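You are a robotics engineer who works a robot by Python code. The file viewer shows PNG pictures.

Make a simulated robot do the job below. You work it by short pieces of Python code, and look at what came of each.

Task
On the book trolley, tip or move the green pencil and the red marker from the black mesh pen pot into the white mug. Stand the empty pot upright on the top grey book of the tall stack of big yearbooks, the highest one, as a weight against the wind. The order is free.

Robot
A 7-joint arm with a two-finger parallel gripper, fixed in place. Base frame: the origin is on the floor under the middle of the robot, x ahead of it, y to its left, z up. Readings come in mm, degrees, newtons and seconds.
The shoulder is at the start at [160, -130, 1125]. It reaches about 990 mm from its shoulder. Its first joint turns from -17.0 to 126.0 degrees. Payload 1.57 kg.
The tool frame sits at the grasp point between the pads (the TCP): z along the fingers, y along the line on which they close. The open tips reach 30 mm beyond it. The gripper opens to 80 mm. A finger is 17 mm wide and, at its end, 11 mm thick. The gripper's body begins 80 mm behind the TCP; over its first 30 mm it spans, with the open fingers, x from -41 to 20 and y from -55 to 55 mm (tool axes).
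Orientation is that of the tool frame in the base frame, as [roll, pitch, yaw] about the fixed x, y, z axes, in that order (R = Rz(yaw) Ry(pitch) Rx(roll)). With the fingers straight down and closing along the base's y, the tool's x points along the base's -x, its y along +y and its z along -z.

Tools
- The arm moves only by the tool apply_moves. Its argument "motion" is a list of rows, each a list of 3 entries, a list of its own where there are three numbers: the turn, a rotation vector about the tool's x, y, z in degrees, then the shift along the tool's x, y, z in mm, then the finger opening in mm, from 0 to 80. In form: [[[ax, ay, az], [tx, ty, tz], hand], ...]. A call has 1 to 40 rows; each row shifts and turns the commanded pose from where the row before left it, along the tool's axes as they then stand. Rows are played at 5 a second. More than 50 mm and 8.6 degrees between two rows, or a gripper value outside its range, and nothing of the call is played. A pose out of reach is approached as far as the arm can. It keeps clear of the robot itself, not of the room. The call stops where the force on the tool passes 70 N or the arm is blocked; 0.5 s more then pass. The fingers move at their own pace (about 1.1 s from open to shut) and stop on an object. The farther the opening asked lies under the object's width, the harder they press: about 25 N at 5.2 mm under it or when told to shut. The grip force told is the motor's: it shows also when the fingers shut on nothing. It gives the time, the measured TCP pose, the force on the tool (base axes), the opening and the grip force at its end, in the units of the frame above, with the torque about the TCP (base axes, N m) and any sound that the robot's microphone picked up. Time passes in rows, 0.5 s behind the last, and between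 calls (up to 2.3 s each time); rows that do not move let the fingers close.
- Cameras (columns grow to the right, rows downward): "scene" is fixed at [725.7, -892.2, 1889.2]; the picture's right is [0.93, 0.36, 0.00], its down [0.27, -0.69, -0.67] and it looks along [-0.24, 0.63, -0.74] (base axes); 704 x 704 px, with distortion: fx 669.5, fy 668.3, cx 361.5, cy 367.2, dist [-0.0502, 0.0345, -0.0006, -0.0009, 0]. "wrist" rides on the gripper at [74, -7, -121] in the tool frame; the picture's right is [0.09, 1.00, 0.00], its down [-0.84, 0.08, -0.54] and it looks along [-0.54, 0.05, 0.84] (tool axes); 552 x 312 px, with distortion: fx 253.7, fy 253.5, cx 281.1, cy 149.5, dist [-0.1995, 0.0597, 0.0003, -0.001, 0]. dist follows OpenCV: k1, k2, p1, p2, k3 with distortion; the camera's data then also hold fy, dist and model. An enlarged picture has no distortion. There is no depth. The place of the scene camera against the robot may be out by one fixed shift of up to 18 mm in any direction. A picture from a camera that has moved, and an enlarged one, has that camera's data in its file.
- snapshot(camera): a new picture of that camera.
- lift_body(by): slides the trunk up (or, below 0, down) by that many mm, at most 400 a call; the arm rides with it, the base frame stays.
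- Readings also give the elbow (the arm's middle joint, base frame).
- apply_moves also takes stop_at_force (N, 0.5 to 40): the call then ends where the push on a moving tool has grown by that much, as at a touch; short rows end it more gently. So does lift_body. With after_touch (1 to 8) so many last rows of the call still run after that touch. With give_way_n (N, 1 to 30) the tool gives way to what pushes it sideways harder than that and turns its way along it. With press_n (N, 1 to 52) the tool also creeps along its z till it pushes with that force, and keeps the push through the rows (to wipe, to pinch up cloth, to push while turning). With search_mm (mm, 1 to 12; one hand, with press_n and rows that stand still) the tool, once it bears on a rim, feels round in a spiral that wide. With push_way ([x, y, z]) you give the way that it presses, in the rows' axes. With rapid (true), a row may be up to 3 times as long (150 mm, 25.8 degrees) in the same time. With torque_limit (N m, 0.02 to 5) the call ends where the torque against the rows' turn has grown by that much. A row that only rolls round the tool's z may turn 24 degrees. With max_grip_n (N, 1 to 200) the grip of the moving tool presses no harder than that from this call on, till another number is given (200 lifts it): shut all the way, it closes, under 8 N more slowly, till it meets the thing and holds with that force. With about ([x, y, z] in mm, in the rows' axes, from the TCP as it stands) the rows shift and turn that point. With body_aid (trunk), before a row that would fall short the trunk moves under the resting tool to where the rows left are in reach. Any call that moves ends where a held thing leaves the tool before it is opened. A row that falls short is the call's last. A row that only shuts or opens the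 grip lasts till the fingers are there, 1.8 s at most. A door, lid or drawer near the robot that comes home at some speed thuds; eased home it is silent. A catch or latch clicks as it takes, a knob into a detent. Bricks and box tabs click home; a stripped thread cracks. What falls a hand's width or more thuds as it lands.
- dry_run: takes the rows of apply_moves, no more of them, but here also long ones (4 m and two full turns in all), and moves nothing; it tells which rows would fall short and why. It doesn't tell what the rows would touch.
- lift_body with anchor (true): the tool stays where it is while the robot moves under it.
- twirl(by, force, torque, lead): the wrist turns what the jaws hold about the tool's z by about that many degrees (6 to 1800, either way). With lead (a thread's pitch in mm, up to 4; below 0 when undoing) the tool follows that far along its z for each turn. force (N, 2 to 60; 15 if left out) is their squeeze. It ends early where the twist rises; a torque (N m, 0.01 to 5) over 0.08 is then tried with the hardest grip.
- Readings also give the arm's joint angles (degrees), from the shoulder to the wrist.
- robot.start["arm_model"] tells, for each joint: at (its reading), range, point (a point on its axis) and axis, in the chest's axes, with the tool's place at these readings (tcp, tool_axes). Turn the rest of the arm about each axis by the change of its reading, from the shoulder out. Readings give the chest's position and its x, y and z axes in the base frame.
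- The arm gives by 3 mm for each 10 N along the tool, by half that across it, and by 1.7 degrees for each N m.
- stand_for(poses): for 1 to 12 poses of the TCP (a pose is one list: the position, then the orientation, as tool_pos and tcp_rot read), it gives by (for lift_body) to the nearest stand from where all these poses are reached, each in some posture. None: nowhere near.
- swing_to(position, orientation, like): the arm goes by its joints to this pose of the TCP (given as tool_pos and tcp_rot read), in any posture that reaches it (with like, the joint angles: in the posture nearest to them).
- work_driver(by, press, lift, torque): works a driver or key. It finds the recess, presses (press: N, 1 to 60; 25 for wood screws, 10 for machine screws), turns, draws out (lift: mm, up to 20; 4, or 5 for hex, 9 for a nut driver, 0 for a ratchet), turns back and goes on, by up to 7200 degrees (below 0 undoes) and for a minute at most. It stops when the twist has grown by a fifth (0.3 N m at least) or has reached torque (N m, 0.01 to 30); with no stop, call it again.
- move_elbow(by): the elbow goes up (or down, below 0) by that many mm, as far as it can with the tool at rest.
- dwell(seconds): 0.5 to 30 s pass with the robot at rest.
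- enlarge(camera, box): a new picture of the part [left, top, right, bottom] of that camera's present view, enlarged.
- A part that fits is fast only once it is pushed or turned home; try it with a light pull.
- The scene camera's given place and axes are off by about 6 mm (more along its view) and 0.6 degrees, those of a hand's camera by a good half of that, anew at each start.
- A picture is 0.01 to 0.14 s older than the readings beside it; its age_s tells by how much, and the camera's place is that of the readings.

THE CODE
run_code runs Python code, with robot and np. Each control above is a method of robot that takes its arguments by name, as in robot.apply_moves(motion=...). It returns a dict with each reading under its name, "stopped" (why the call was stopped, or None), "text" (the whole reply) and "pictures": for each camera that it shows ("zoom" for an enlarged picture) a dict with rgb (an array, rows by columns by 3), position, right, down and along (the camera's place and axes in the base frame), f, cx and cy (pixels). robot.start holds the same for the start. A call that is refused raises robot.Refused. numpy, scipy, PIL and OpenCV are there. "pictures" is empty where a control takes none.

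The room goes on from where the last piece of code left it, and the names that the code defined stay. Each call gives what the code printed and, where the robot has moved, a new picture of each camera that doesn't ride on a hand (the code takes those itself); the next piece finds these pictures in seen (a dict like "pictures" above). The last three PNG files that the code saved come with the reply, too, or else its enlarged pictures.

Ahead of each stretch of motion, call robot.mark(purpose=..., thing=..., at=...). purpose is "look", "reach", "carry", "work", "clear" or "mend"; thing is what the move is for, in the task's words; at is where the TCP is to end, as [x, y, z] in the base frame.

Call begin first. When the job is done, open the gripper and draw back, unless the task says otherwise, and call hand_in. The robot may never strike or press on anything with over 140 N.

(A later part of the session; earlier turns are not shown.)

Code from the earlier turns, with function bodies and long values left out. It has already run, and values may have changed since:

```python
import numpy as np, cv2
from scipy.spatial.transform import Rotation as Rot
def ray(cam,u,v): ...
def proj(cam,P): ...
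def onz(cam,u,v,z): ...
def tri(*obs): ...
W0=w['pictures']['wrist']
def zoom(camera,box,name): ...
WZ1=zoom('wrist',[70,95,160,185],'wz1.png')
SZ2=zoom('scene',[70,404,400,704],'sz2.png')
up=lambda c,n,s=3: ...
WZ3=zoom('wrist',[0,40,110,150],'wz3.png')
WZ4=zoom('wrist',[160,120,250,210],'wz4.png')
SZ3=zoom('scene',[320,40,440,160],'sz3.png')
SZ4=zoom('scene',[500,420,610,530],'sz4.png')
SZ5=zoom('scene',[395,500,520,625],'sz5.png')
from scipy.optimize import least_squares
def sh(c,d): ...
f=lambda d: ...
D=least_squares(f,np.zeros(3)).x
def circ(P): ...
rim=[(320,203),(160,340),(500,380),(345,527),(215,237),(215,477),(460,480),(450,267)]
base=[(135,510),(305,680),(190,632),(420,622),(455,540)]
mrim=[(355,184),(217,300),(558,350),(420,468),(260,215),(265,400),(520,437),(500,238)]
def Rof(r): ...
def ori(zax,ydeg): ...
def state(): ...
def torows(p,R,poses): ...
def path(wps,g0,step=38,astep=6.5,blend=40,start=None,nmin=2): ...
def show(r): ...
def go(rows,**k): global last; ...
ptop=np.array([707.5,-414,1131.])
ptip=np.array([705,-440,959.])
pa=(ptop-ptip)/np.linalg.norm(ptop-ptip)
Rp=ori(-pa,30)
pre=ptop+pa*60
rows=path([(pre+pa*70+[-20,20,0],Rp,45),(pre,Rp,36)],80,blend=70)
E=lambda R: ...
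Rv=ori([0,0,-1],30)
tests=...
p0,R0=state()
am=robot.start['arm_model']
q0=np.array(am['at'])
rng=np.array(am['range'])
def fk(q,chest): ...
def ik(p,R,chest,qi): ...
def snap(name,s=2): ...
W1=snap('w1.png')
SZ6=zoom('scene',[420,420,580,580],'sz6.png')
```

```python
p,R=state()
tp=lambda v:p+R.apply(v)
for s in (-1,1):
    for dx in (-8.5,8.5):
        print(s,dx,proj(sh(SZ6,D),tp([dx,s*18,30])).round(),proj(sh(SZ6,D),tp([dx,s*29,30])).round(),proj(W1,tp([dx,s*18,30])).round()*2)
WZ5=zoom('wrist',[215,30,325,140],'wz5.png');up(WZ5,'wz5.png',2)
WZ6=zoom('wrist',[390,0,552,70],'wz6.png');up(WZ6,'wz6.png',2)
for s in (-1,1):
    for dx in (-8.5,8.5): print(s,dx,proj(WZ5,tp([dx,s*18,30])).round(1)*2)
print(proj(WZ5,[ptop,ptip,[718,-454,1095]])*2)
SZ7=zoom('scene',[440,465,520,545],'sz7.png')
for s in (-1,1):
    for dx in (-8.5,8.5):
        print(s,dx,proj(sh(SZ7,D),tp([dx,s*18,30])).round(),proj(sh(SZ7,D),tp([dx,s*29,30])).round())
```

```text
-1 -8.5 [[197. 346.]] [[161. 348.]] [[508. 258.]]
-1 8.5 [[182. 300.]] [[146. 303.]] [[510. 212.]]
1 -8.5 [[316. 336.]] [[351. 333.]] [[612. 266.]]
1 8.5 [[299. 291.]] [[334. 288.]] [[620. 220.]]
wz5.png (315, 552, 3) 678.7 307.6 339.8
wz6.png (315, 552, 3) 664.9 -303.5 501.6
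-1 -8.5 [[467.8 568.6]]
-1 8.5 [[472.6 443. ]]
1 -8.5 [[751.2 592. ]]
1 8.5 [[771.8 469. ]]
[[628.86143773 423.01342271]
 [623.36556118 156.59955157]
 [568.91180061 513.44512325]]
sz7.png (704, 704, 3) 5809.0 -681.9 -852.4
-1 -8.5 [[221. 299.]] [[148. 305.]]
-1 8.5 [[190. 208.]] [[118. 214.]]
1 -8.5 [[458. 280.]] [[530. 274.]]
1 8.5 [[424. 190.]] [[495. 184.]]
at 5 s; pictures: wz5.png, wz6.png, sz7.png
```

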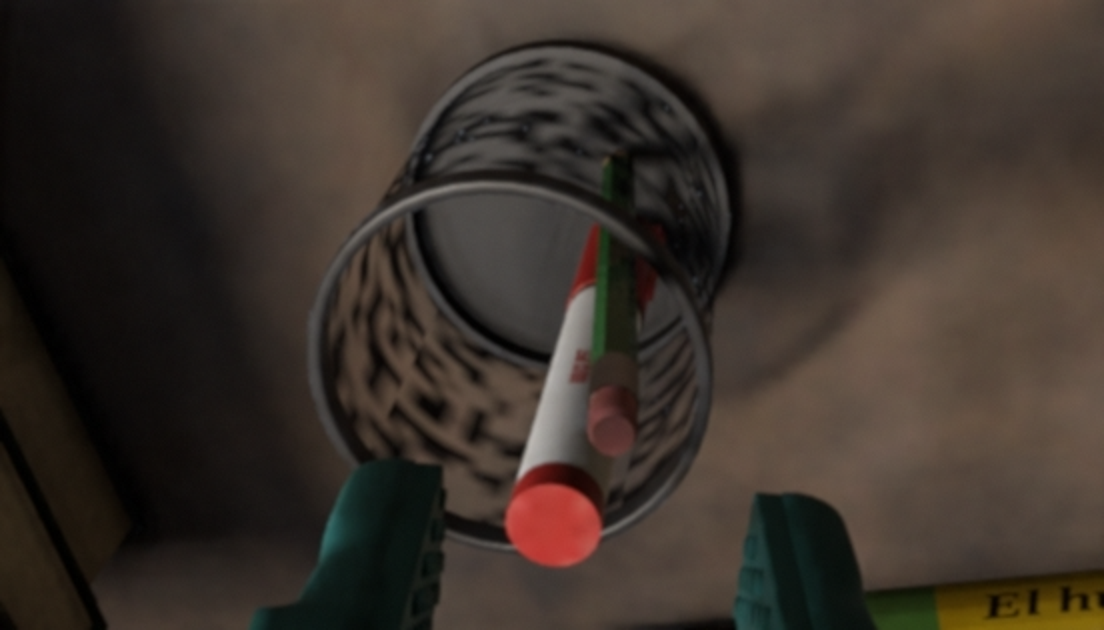

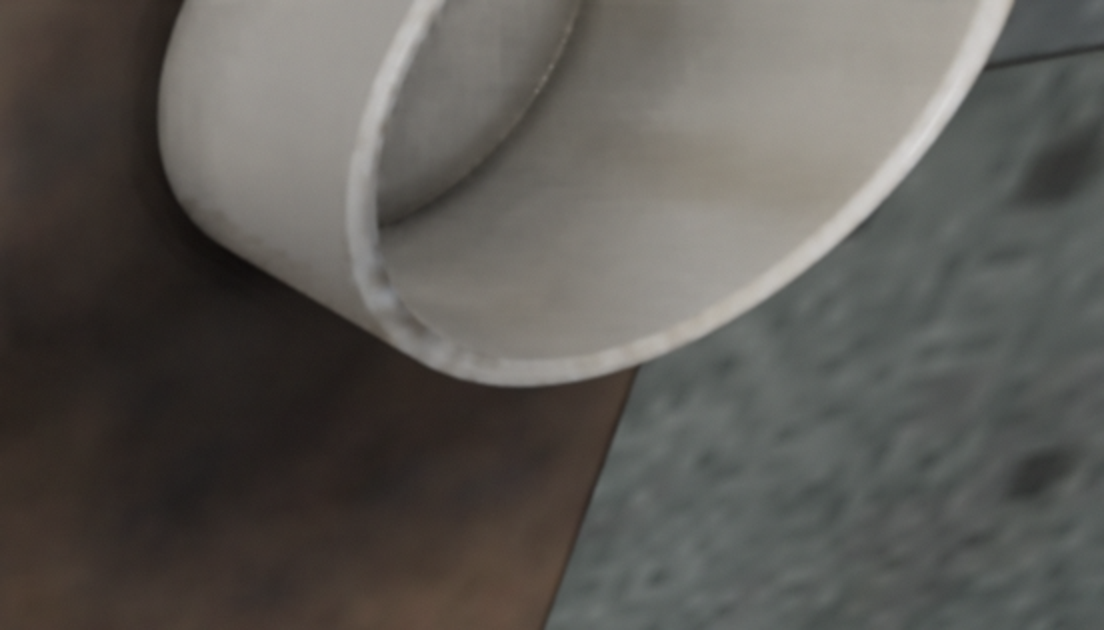

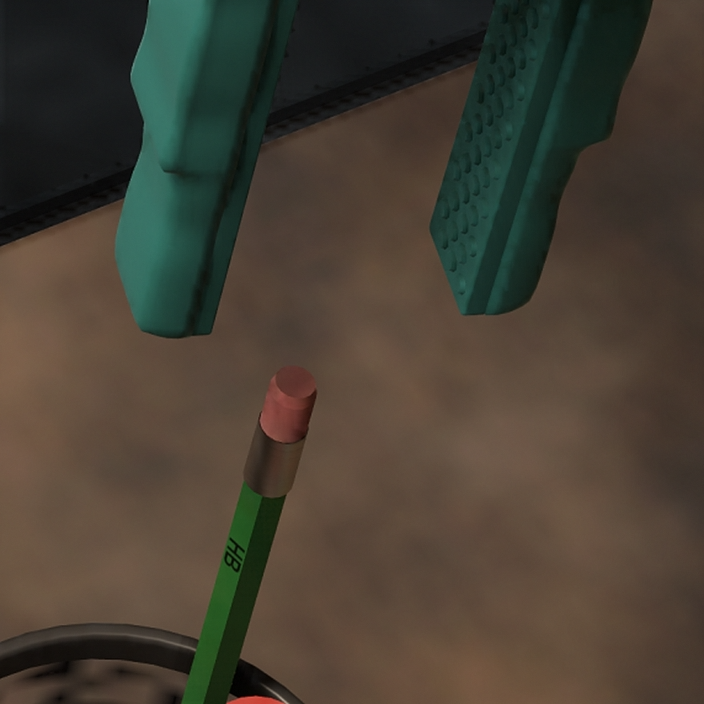

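```python
pose0=(np.array(robot.start['tool_pos']),Rof(robot.start));pose1=state()
def cs(c,x):
    c=dict(c);r=Rot.from_rotvec(x[3:6],degrees=True);c['position']=np.array(c['position'])+x[:3]
    for k in('right','down','along'):c[k]=r.apply(c[k])
    return c
def cw(c,x,pose):
    R=pose[1];return cs(c,np.r_[R.apply(x[6:9]),R.apply(x[9:12])])
TP=lambda pose,v:pose[0]+pose[1].apply(v)
# observations: (cam,pose or None,point,u,v,sigma px)
OB=[(SZ3,None,TP(pose0,[8.5,41,30]),397,490,4),(SZ3,None,TP(pose0,[-8.5,41,30]),459,501,4),(SZ3,None,TP(pose0,[0,-51,30]),303,661,5),
(SZ7,None,TP(pose1,[-8.5,-19,30]),212,333,5),(SZ7,None,TP(pose1,[-8.5,19,30]),463,315,5),(SZ7,None,TP(pose1,[8.5,19,30]),430,231,5),
(WZ5,pose1,TP(pose1,[8.5,-19,30]),221.5,233,2),(WZ5,pose1,TP(pose1,[8.5,19,30]),377.5,246.5,2),
(W0,pose0,TP(pose0,[8.5,-41,30]),215.5,106.5,1),(W0,pose0,TP(pose0,[8.5,41,30]),340,118.5,1),
(SZ5,None,'mt',416,283,2),(WZ1,pose0,'mt',209,218,1.5),(WZ5,pose1,'mt',276.5,262,1),
(SZ5,None,'pt',437,49,2),(WZ1,pose0,'pt',229,241,1.5),(WZ5,pose1,'pt',307,217,1),
(SZ5,None,'pb',321,462,4),(WZ1,pose0,'pb',329,121,3),(WZ5,pose1,'pb',307,76,3),
(SZ2,None,'b1',508,246,1.5),(WZ3,pose0,'b1',50,132,1.5),
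(SZ2,None,'b2',624,506,1.5),(W1,pose1,'b2',121,220,1),
(SZ4,None,'p1',382,47,6),(WZ4,pose0,'p1',405,163,2),(SZ4,None,'p2',492,187,6),(WZ4,pose0,'p2',364,193,2)]
init={'mt':[718,-454,1095],'pt':ptop,'pb':ptip,'b1':[515,-507,1167],'b2':[630,-622,1165],'p1':[803,-104,973],'p2':[839,-140,973]}
# circles: (cam,pose,name,pts)
CI=[(SZ5,None,'prim',rim),(WZ5,pose1,'prim',np.array([(307,350),(500,171),(714,370),(360,222),(650,228),(650,510),(480,548),(335,450)])/2),
(SZ5,None,'pbase',base),(WZ5,pose1,'pbase',np.array([(560,41),(450,88),(680,85),(735,200)])/2),
(SZ4,None,'mrim',mrim),(WZ6,pose1,'mrim',np.array([(412,0),(346,210),(520,387),(800,282),(1013,0),(385,333)])/2)]
cinit={'prim':[703,-458,1051,42],'pbase':[703,-458,957,42],'mrim':[812,-253,1050,40]}
def solve():
    names=list(init);cn=list(cinit)
    def un(x): return {n:x[12+3*i:15+3*i] for i,n in enumerate(names)},{n:x[12+3*len(names)+4*i:16+3*len(names)+4*i] for i,n in enumerate(cn)}
    def f(x):
        P,C=un(x);r=[x[:3]/12,x[3:6]/0.6,x[6:9]/3,x[9:12]/0.4]
        for c,po,n,u,v,s in OB:
            c=cs(c,x) if po is None else cw(c,x,po)
            r.append((proj(c,P[n] if isinstance(n,str) else n)[0]-[u,v])/s)
        for c,po,n,pp in CI:
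            c=cs(c,x) if po is None else cw(c,x,po)
            r.append(np.array([np.linalg.norm(onz(c,u,v,C[n][2])[:2]-C[n][:2])-C[n][3] for u,v in pp])/1.0)
        r.append((C['prim'][:2]-C['pbase'][:2])/1.)
        return np.concatenate(r)
    x0=np.r_[D,np.zeros(9),np.concatenate([init[n] for n in names]),np.concatenate([cinit[n] for n in cn])].astype(float)
    s=least_squares(f,x0,diff_step=None);P,C=un(s.x)
    print(s.x[:12].round(2),'cost',s.cost);print(s.fun[:12+2*len(OB)].round(1))
    for k,v in {**P,**C}.items():print(k,v.round(1))
    return s.x[:12],P,C
X,PP,CC=solve()
print('pencil top in tool',pose1[1].inv().apply(PP['pt']-pose1[0]),'tip',pose1[1].inv().apply(PP['pb']-pose1[0]))
```

```text
[ 6.49  9.57  5.08  0.31 -0.05  0.16  3.1   3.05 -0.35  0.27  0.05 -0.14] cost 11.968716698676058
[ 0.5  0.8  0.4  0.5 -0.1  0.3  1.   1.  -0.1  0.7  0.1 -0.3  0.2 -0.2
  0.  -0.1  0.2  0.7 -0.4  0.6  0.   0.3 -0.3 -1.3 -0.  -0.5  0.1 -0.2
  0.4  1.2  0.4  0.  -0.   0.1 -0.2  0.4 -0.  -0.2  0.6  0.1 -0.3  0.1
 -0.2 -0.2 -0.3 -0.3  0.3 -0.9  0.6  0.8 -0.7 -0.   0.2  0.6  0.4  0.2
 -0.6 -0.3  0.  -0.  -0.  -0.   0.3 -0.2 -0.2 -0.3]
mt [ 716.1 -450.7 1099.5]
pt [ 706.2 -410.5 1135. ]
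pb [ 702.9 -435.5  963.8]
b1 [ 514.7 -504.2 1171. ]
b2 [ 634.  -621.3 1172. ]
p1 [ 799.5 -101.7  977.1]
p2 [ 835.3 -137.6  977.2]
prim [ 700.7 -454.5 1056.    41.6]
pbase [ 701.1 -454.1  964.8   41.4]
mrim [ 809.3 -249.5 1054.4   40. ]
pencil top in tool [ 2.95992943  1.96470019 57.54760495] tip [  3.83312849   1.51356351 230.59661682]
at 5 s; pictures: none, as the robot has not moved
```

```python
p,R=state()
gp=p+R.apply([3.0,1.9,74])
robot.mark(purpose='reach',thing='green pencil',at=gp.round(1).tolist())
rows=path([(gp,R,24)],36,step=22)+[[[0,0,0],[0,0,0],0]]
go(rows)
W2=snap('w2.png');SZ8=zoom('scene',[410,470,560,620],'sz8.png')
```

```text
stopped None; time_s 6.6; tool_pos [706.9, -413.1, 1117.6]; tcp_rot [-175.4, 7.1, 119.8]; contact_force [0.1, -1.3, 1.8]; moment [-0.15, -0.03, -0.01]; gripper_width 7.2; grip_force 25.4; joint angles [26.4, 34.0, 3.0, 78.0, -10.5, 65.6, 40.7]; elbow [391.7, -243.3, 1437.4]; 
sz8.png (704, 704, 3) 3080.5 -221.8 -474.8
at 7 s; pictures: scene, w2.png, sz8.png
```

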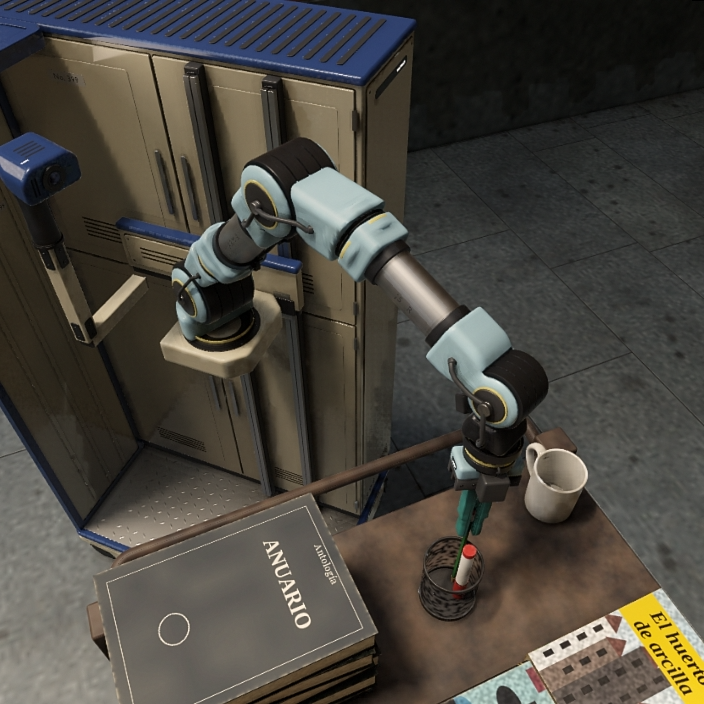

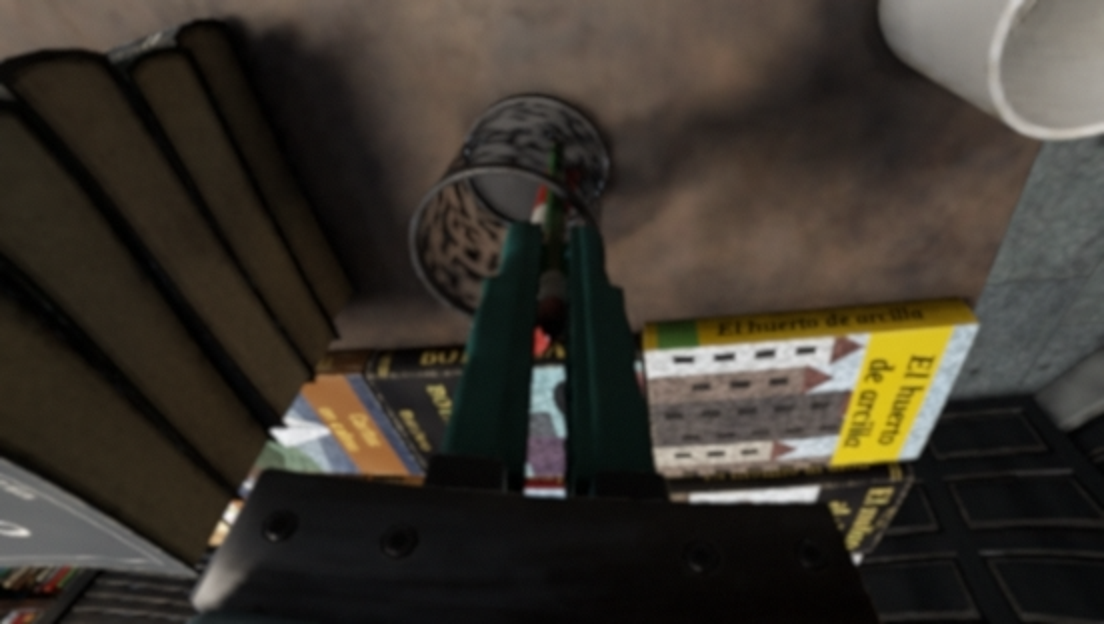

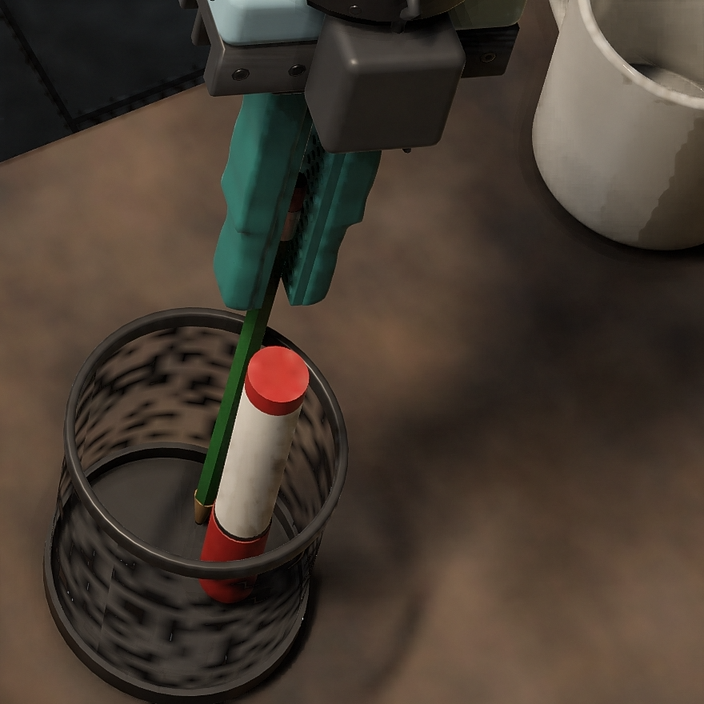

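```python
p,R=state()
off=PP['pb']-p
mug=CC['mrim'][:2];pot=CC['prim'][:2]
tipdown=np.array([mug[0]+2,mug[1]+12,968.])
robot.mark(purpose='carry',thing='green pencil',at=(tipdown-off).round(1).tolist())
w1=p+[2,14,128]
w2=np.array([mug[0]+2,mug[1]+12,1090])-off
w3=np.array([mug[0]+2,mug[1]+12,1045])-off
rows=path([(w1,R,0),(w2,R,0),(w3,R,0)],0,step=32,blend=25)
print(len(rows),robot.dry_run(motion=rows)['text'])
go(rows);print(w3)
W3=snap('w3.png');SZ9=zoom('scene',[490,380,640,530],'sz9.png')
```

```text
15 every row is in reach
stopped None; time_s 10.0; tool_pos [816.2, -214.7, 1196.9]; tcp_rot [-174.9, 7.0, 119.9]; contact_force [0.5, 0.4, 0.3]; moment [0.03, 0.0, -0.02]; gripper_width 7.2; grip_force 24.7; joint angles [6.1, 42.9, 3.8, 49.2, -11.2, 88.5, 57.5]; elbow [462.1, -161.1, 1394.5]; 
[ 815.22416422 -215.06424432 1198.83676523]
sz9.png (704, 704, 3) 3082.2 -593.3 -57.5
at 10 s; pictures: scene, w3.png, sz9.png
```

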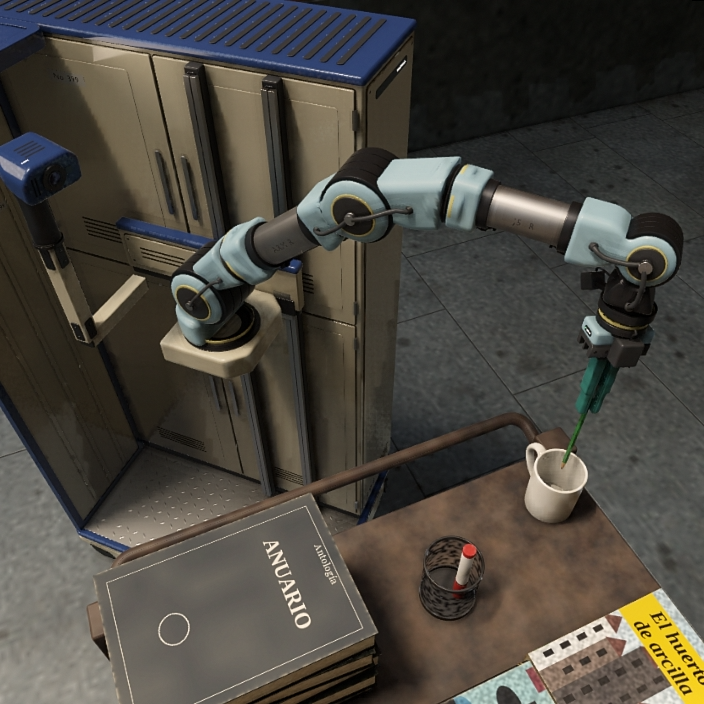

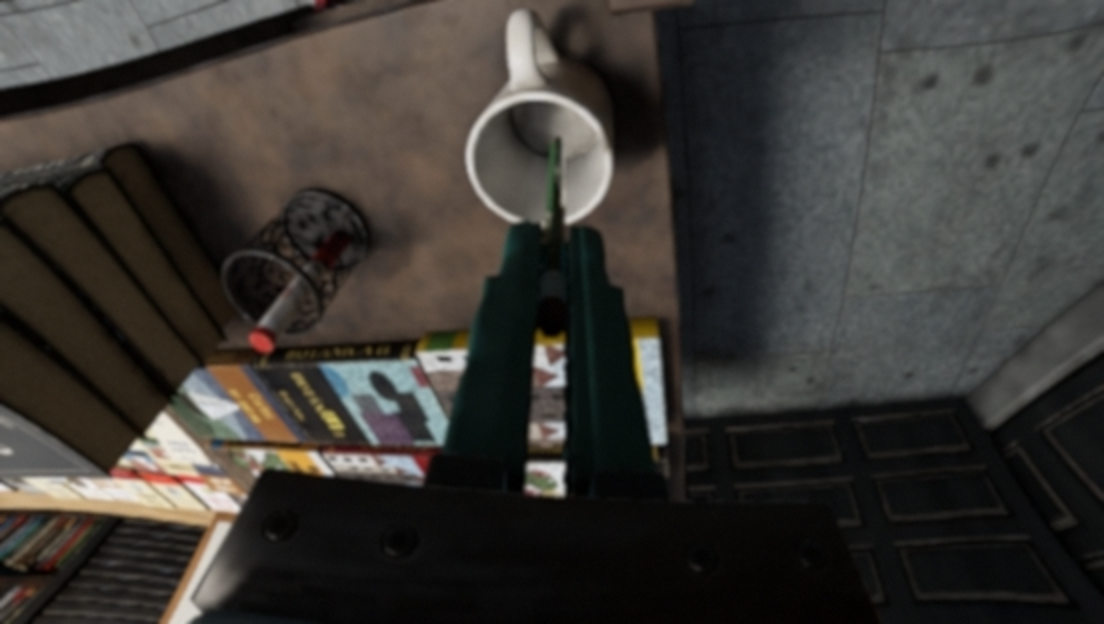

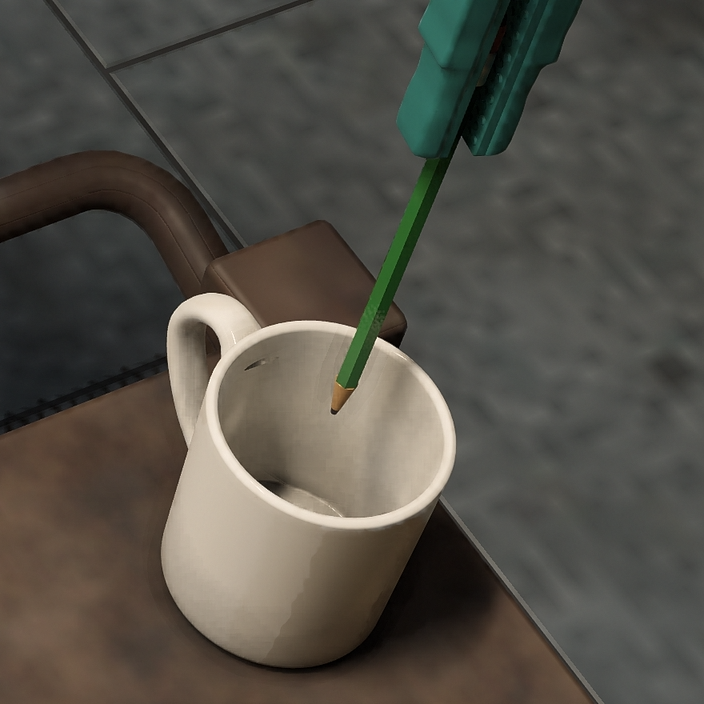

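```python
pose3=state();c3=cw(W3,X,pose3)
cm=circ([onz(c3,u/2,v/2,1054.4) for u,v in [(466,155),(541,89),(614,160),(490,108),(595,108),(490,208),(595,207)]]);print(cm)
p,R=state();print('tip',p+off,proj(cs(SZ9,X),p+off),proj(c3,p+off)*2)
print('marker',tri((cs(SZ5,X),416,283),(c3,131,170)))
assert np.linalg.norm(cm[0]-mug)<4
go(path([(p+[-1,-1,-66],R,0)],0,step=24))
p,R=state()
r=go(torows(p,R,[(p+[0,0,-3*i],R,0) for i in range(1,8)]),stop_at_force=2.5)
print('tip',state()[0]+off)
W4=snap('w4.png');SZ9=zoom('scene',[490,380,640,530],'sz9.png')
```

```text
(array([ 809.1, -247.7]), np.float64(40.8), array([ 0.1, -0.2, -0.8, -1.5,  2. ,  1.1, -0.9]))
tip [ 812.24868019 -237.14897046 1043.06323477] [[338.32312786 414.6735434 ]] [[557.72591427 143.7375885 ]]
marker (array([ 716.1, -449.3, 1097.1]), [0.1, 0.1])
stopped None; time_s 11.3; tool_pos [813.8, -216.9, 1131.4]; tcp_rot [-174.9, 7.0, 119.9]; contact_force [-0.1, 0.4, -0.3]; moment [-0.03, -0.02, -0.03]; gripper_width 7.2; grip_force 25.2; joint angles [6.3, 42.8, 3.4, 60.0, -11.2, 78.0, 59.1]; elbow [462.3, -164.3, 1393.4]; 
stopped stopped in row 5: the force on the tool changed by as much as was asked; the commanded pose now lies on the row's line, as far along as the tool got; time_s 12.9; tool_pos [814.3, -215.9, 1120.7]; tcp_rot [-174.9, 7.0, 119.9]; contact_force [0.4, 0.5, -0.4]; moment [0.0, 0.01, 0.01]; gripper_width 7.2; grip_force 24.7; joint angles [7.4, 43.3, 5.6, 60.9, -12.8, 76.8, 60.2]; elbow [461.0, -163.7, 1391.6]; 
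tip [ 810.34868019 -238.34897046  966.86323477]
sz9.png (704, 704, 3) 3082.2 -593.3 -57.5
at 13 s; pictures: scene, w4.png, sz9.png
```

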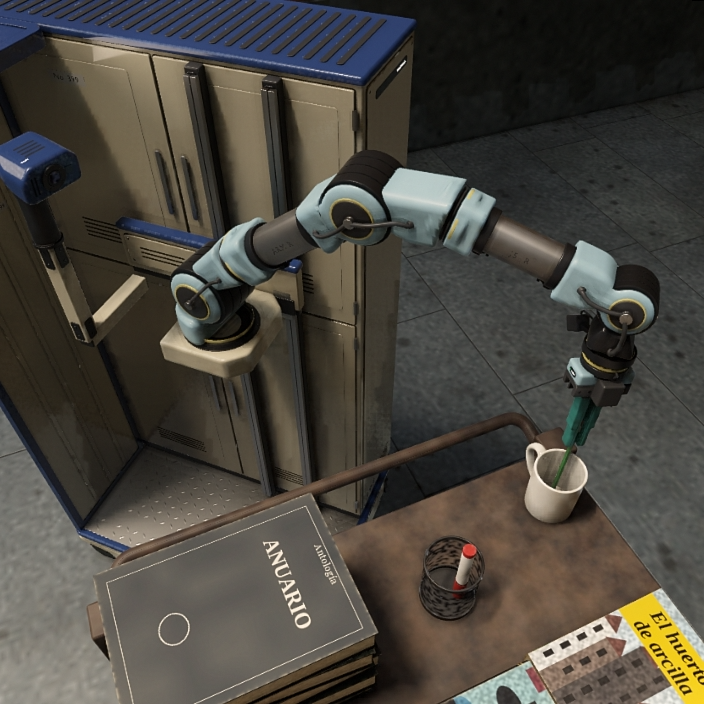

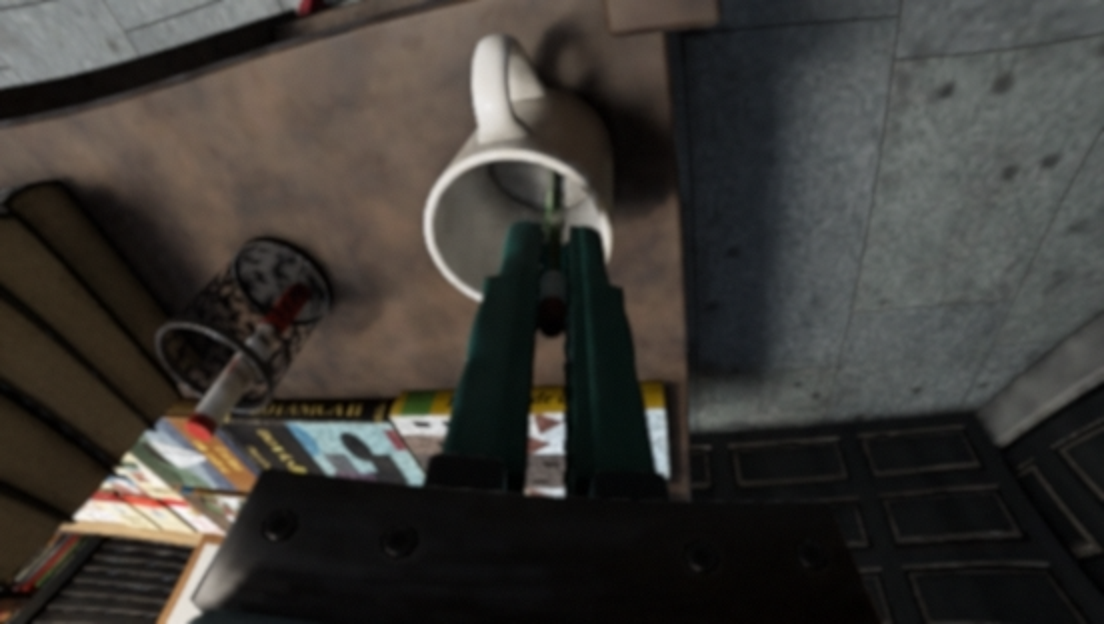

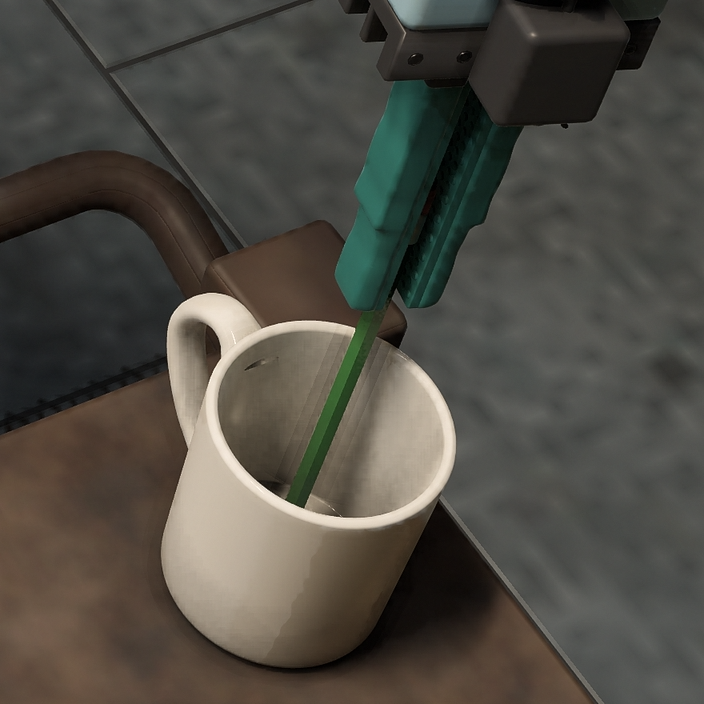

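```python
p,R=state()
upp=p+R.apply([0,0,-85])
robot.mark(purpose='clear',thing='green pencil',at=upp.round(1).tolist())
go([[[0,0,0],[0,0,0],38]])
mt=np.array([716.1,-450.2,1098.5])
robot.mark(purpose='reach',thing='red marker',at=(mt+[0,0,-5]).round(1).tolist())
p,R=state()
rows=path([(upp,R,38),(mt+[0,0,100],Rv,40),(mt+[0,0,55],Rv,40)],38,step=34,blend=25)
print(len(rows),robot.dry_run(motion=rows)['text'])
go(rows)
W5=snap('w5.png');SZ10=zoom('scene',[410,420,620,630],'sz10.png')
WZ7=zoom('wrist',[205,50,335,180],'wz7.png');up(WZ7,'wz7.png',2)
```

```text
stopped None; time_s 13.6; tool_pos [815.7, -215.0, 1119.8]; tcp_rot [-174.8, 6.8, 119.9]; contact_force [-0.3, 0.2, 0.1]; moment [0.0, 0.03, 0.07]; gripper_width 38.1; grip_force 0.1; joint angles [7.3, 43.4, 5.6, 60.8, -12.8, 76.9, 60.2]; elbow [462.2, -161.9, 1393.4]; 
15 every row is in reach
stopped None; time_s 17.1; tool_pos [715.7, -452.0, 1153.1]; tcp_rot [179.6, 0.3, 120.2]; contact_force [0.7, -0.3, 0.0]; moment [0.02, 0.0, 0.01]; gripper_width 40.3; grip_force 0.0; joint angles [33.2, 38.6, 5.6, 63.9, -3.4, 77.1, 31.7]; elbow [397.0, -281.5, 1417.7]; 
sz10.png (704, 704, 3) 2201.7 -159.1 -174.1
wz7.png (315, 552, 3) 587.2 303.3 242.4
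at 17 s; pictures: scene, w5.png, sz10.png, wz7.png
```

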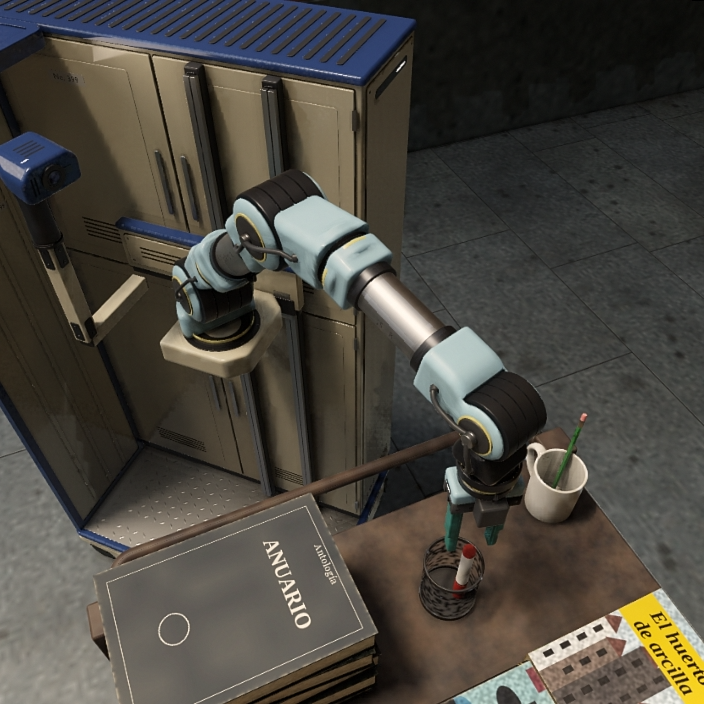

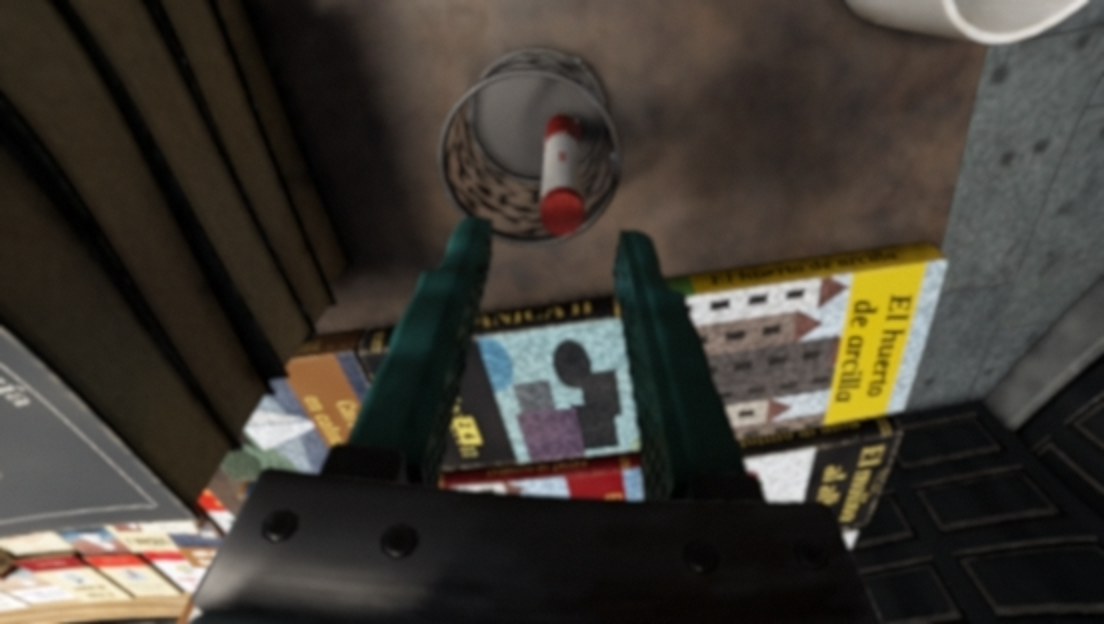

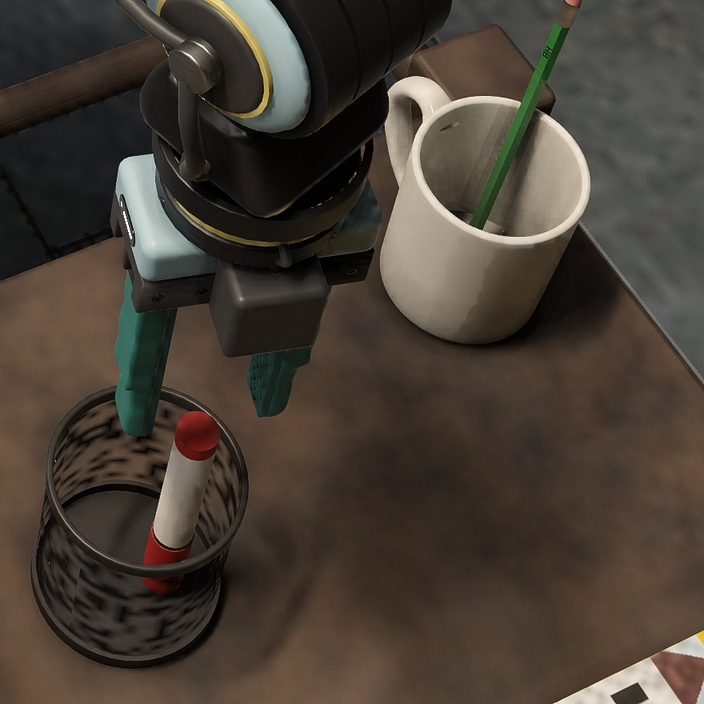

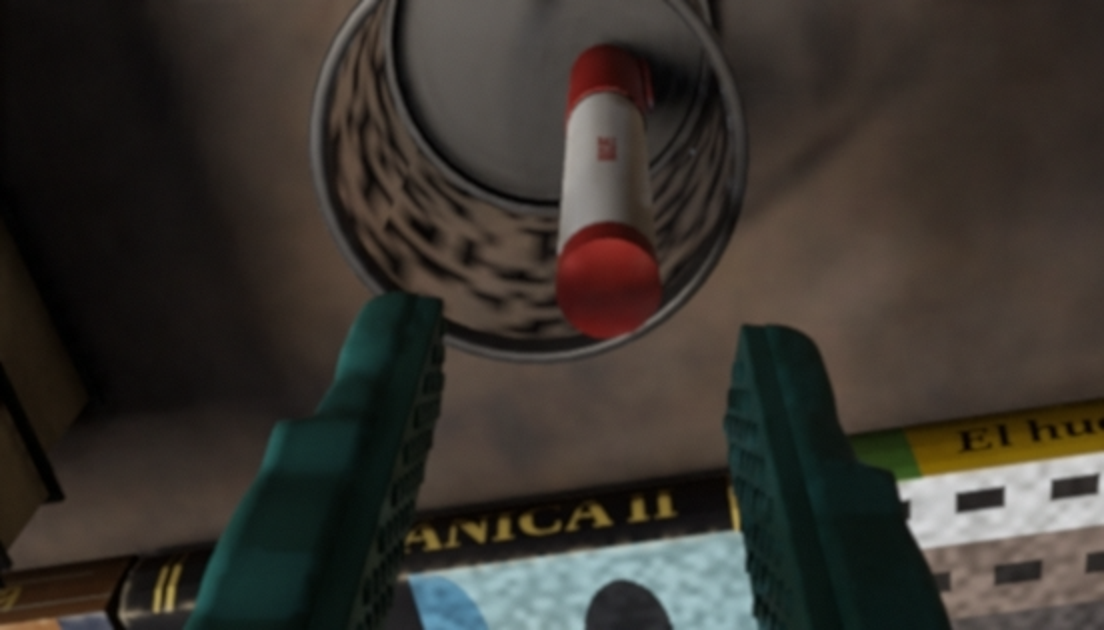

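```python
pose5=state()
m,res=tri((cs(SZ10,X),197,430),(cw(WZ7,X,pose5),304.5,144));print(m,res)
assert np.linalg.norm(m-mt)<5
gp=np.array([m[0],m[1],1092.5])
robot.mark(purpose='reach',thing='red marker',at=gp.tolist())
go(path([(gp,Rv,32)],40,step=20)+[[[0,0,0],[0,0,0],0]])
W6=snap('w6.png');SZ10=zoom('scene',[410,420,620,630],'sz10.png')
```

```text
[ 716.2 -449.9 1100.9] [0.8, 0.8]
stopped None; time_s 19.1; tool_pos [716.3, -450.2, 1093.5]; tcp_rot [-179.8, 0.1, 119.7]; contact_force [-0.2, 0.3, -0.8]; moment [-0.03, -0.02, 0.01]; gripper_width 16.1; grip_force 25.0; joint angles [32.7, 40.8, 5.0, 69.5, -3.7, 69.9, 32.7]; elbow [408.5, -283.1, 1407.2]; 
sz10.png (704, 704, 3) 2201.7 -159.1 -174.1
at 19 s; pictures: scene, w6.png, sz10.png
```

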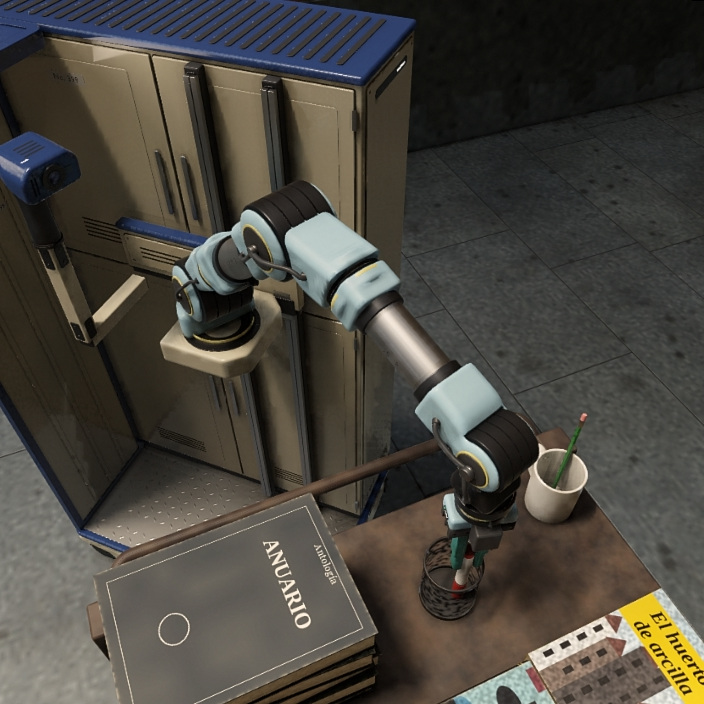

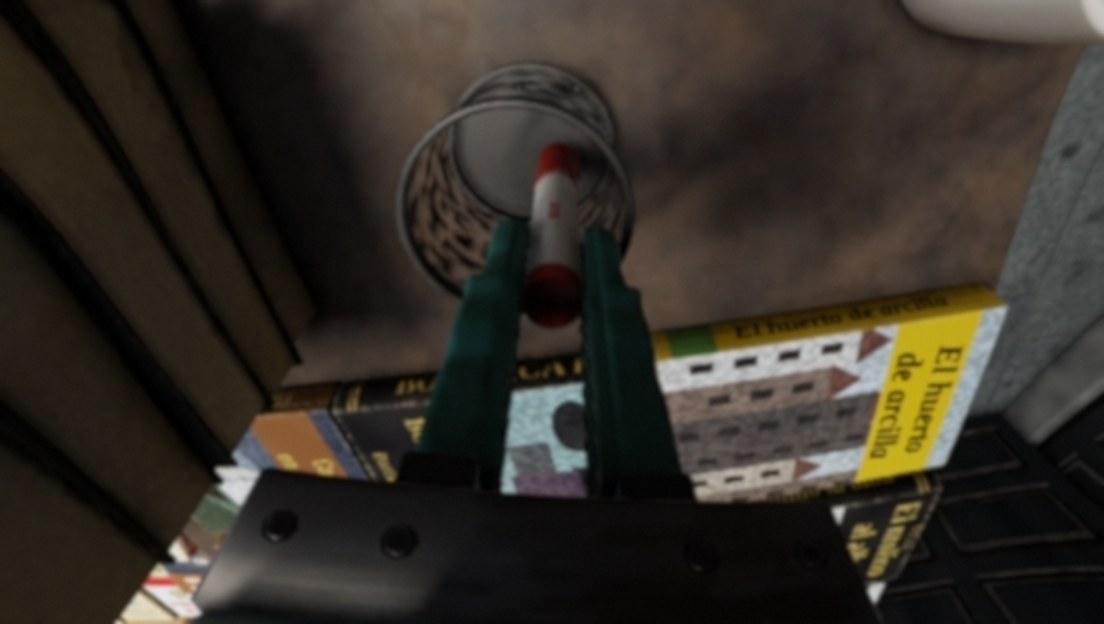

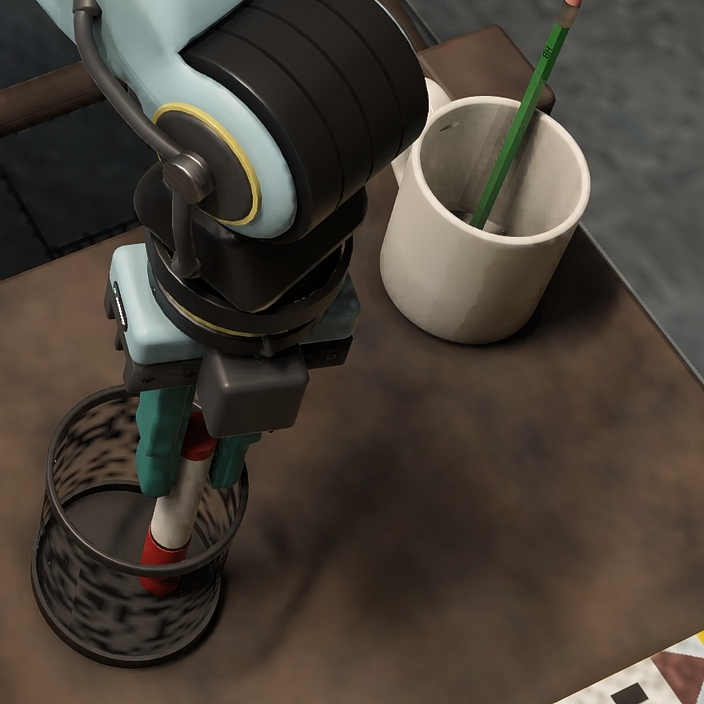

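```python
p,R=state();mug=np.array([809.2,-248.8])
offm=np.array([-0.5,0,964-p[2]])
tgt=np.array([mug[0]-2,mug[1]-12,967.])-offm
robot.mark(purpose='carry',thing='red marker',at=tgt.round(1).tolist())
rows=path([(p+[0,0,128],Rv,0),(tgt+[0,0,124],Rv,0),(tgt+[0,0,10],Rv,0)],0,step=30,blend=24)
print(len(rows),robot.dry_run(motion=rows)['text'])
r=go(rows)
assert r['stopped'] is None and r['gripper_width']>12 and np.linalg.norm(r['contact_force'])<3
p,R=state()
r=go(torows(p,R,[(p+[0,0,-3*i],R,0) for i in range(1,7)]),stop_at_force=2.5)
print('bottom',state()[0]+offm)
W7=snap('w7.png');SZ9=zoom('scene',[490,380,640,530],'sz9.png')
```

```text
18 every row is in reach
stopped None; time_s 23.2; tool_pos [806.4, -259.8, 1105.9]; tcp_rot [179.6, -0.1, 120.3]; contact_force [0.0, -0.2, 0.0]; moment [0.02, 0.0, -0.03]; gripper_width 16.0; grip_force 24.8; joint angles [15.4, 43.3, 7.6, 62.8, -5.1, 74.1, 51.3]; elbow [454.2, -206.7, 1393.0]; 
stopped stopped in row 5: the force on the tool changed by as much as was asked; the commanded pose now lies on the row's line, as far along as the tool got; time_s 24.8; tool_pos [807.7, -259.4, 1095.8]; tcp_rot [179.6, -0.1, 120.3]; contact_force [0.3, -1.1, 0.0]; moment [0.01, 0.0, 0.03]; gripper_width 16.0; grip_force 25.1; joint angles [15.3, 43.8, 7.5, 63.7, -5.1, 72.8, 51.3]; elbow [454.1, -204.7, 1391.4]; 
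bottom [ 807.2 -259.4  966.3]
sz9.png (704, 704, 3) 3082.2 -593.3 -57.5
at 25 s; pictures: scene, w7.png, sz9.png
```

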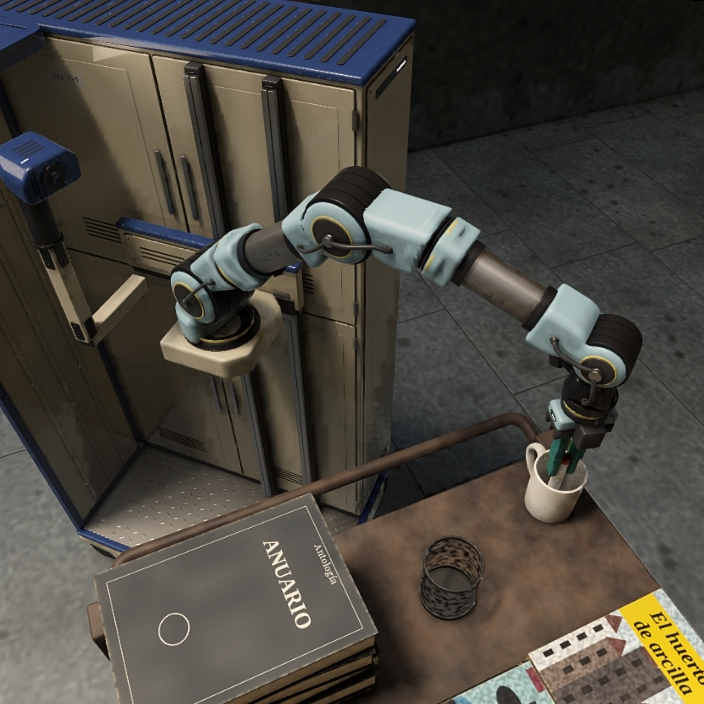

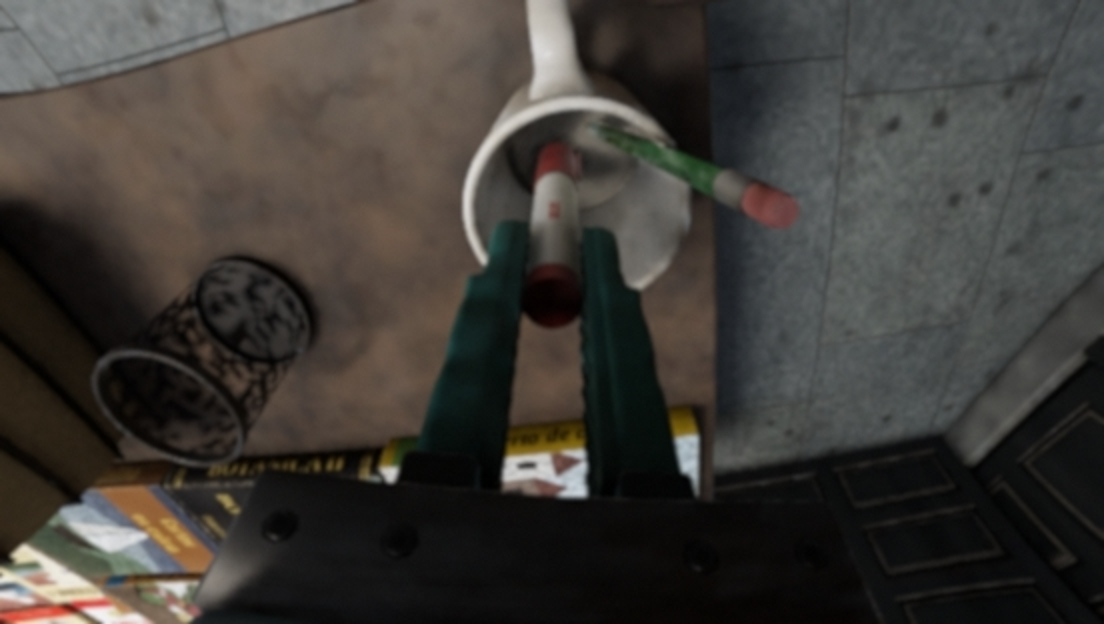

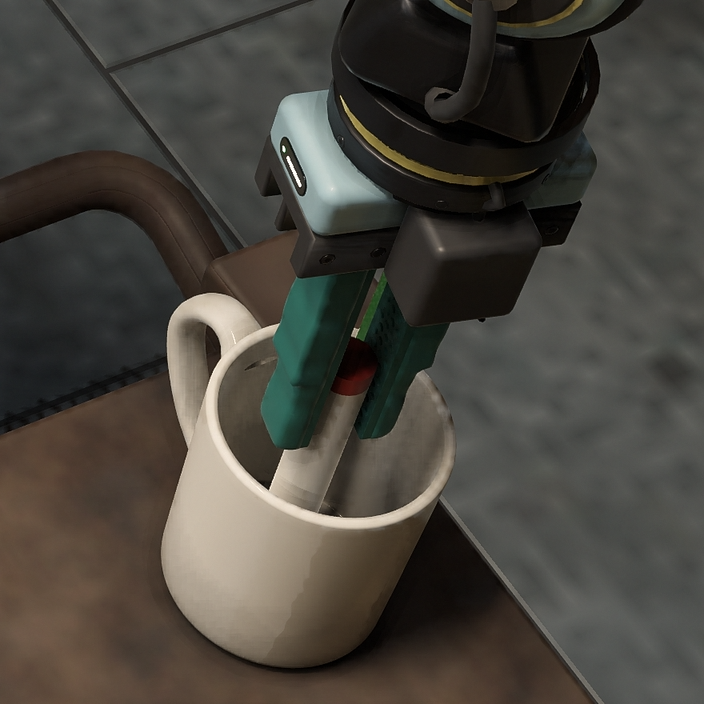

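```python
c5=cw(W5,X,pose5)
cp=circ([onz(c5,u/2,v/2,1056) for u,v in [(440,152),(530,68),(622,160),(535,242),(465,95),(597,97),(597,217)]]);print(cp)
assert np.linalg.norm(cp[0]-pot)<4
pot=(pot+cp[0])/2
p,R=state()
upp=p+[0,0,85]
robot.mark(purpose='clear',thing='red marker',at=upp.round(1).tolist())
go([[[0,0,0],[0,0,0],36]])
ydir=Rv.apply([0,1,0])
gp=np.r_[pot,1033]-39.3*ydir
robot.mark(purpose='reach',thing='black mesh pen pot',at=gp.round(1).tolist())
rows=path([(upp,Rv,36),(np.r_[gp[:2],1145],Rv,32),(gp,Rv,28)],36,step=32,blend=30)
print(gp,len(rows),robot.dry_run(motion=rows)['text'])
go(rows)
W8=snap('w8.png');SZ10=zoom('scene',[390,400,620,630],'sz10.png')
```

```text
(array([ 702., -453.]), np.float64(40.2), array([ 0.2,  0.1,  0.1, -0.2, -0.2, -0.1,  0.1]))
stopped None; time_s 25.4; tool_pos [807.4, -259.2, 1096.3]; tcp_rot [179.7, -0.1, 120.3]; contact_force [-0.5, -0.1, 0.5]; moment [0.0, 0.0, -0.01]; gripper_width 35.8; grip_force 0.0; joint angles [15.3, 43.8, 7.5, 63.6, -5.1, 72.9, 51.4]; elbow [454.1, -204.7, 1391.4]; 
[ 667.31340638 -473.41659842 1033.        ] 17 every row is in reach
stopped None; time_s 29.3; tool_pos [666.4, -472.4, 1033.8]; tcp_rot [-179.7, -0.1, 120.0]; contact_force [-0.6, 0.4, -0.3]; moment [0.0, -0.01, -0.02]; gripper_width 28.4; grip_force 0.0; joint angles [36.6, 39.5, 3.9, 81.8, -3.1, 59.0, 28.1]; elbow [390.1, -297.7, 1413.7]; 
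sz10.png (704, 704, 3) 2013.7 -85.3 -99.1
at 29 s; pictures: scene, w8.png, sz10.png
```

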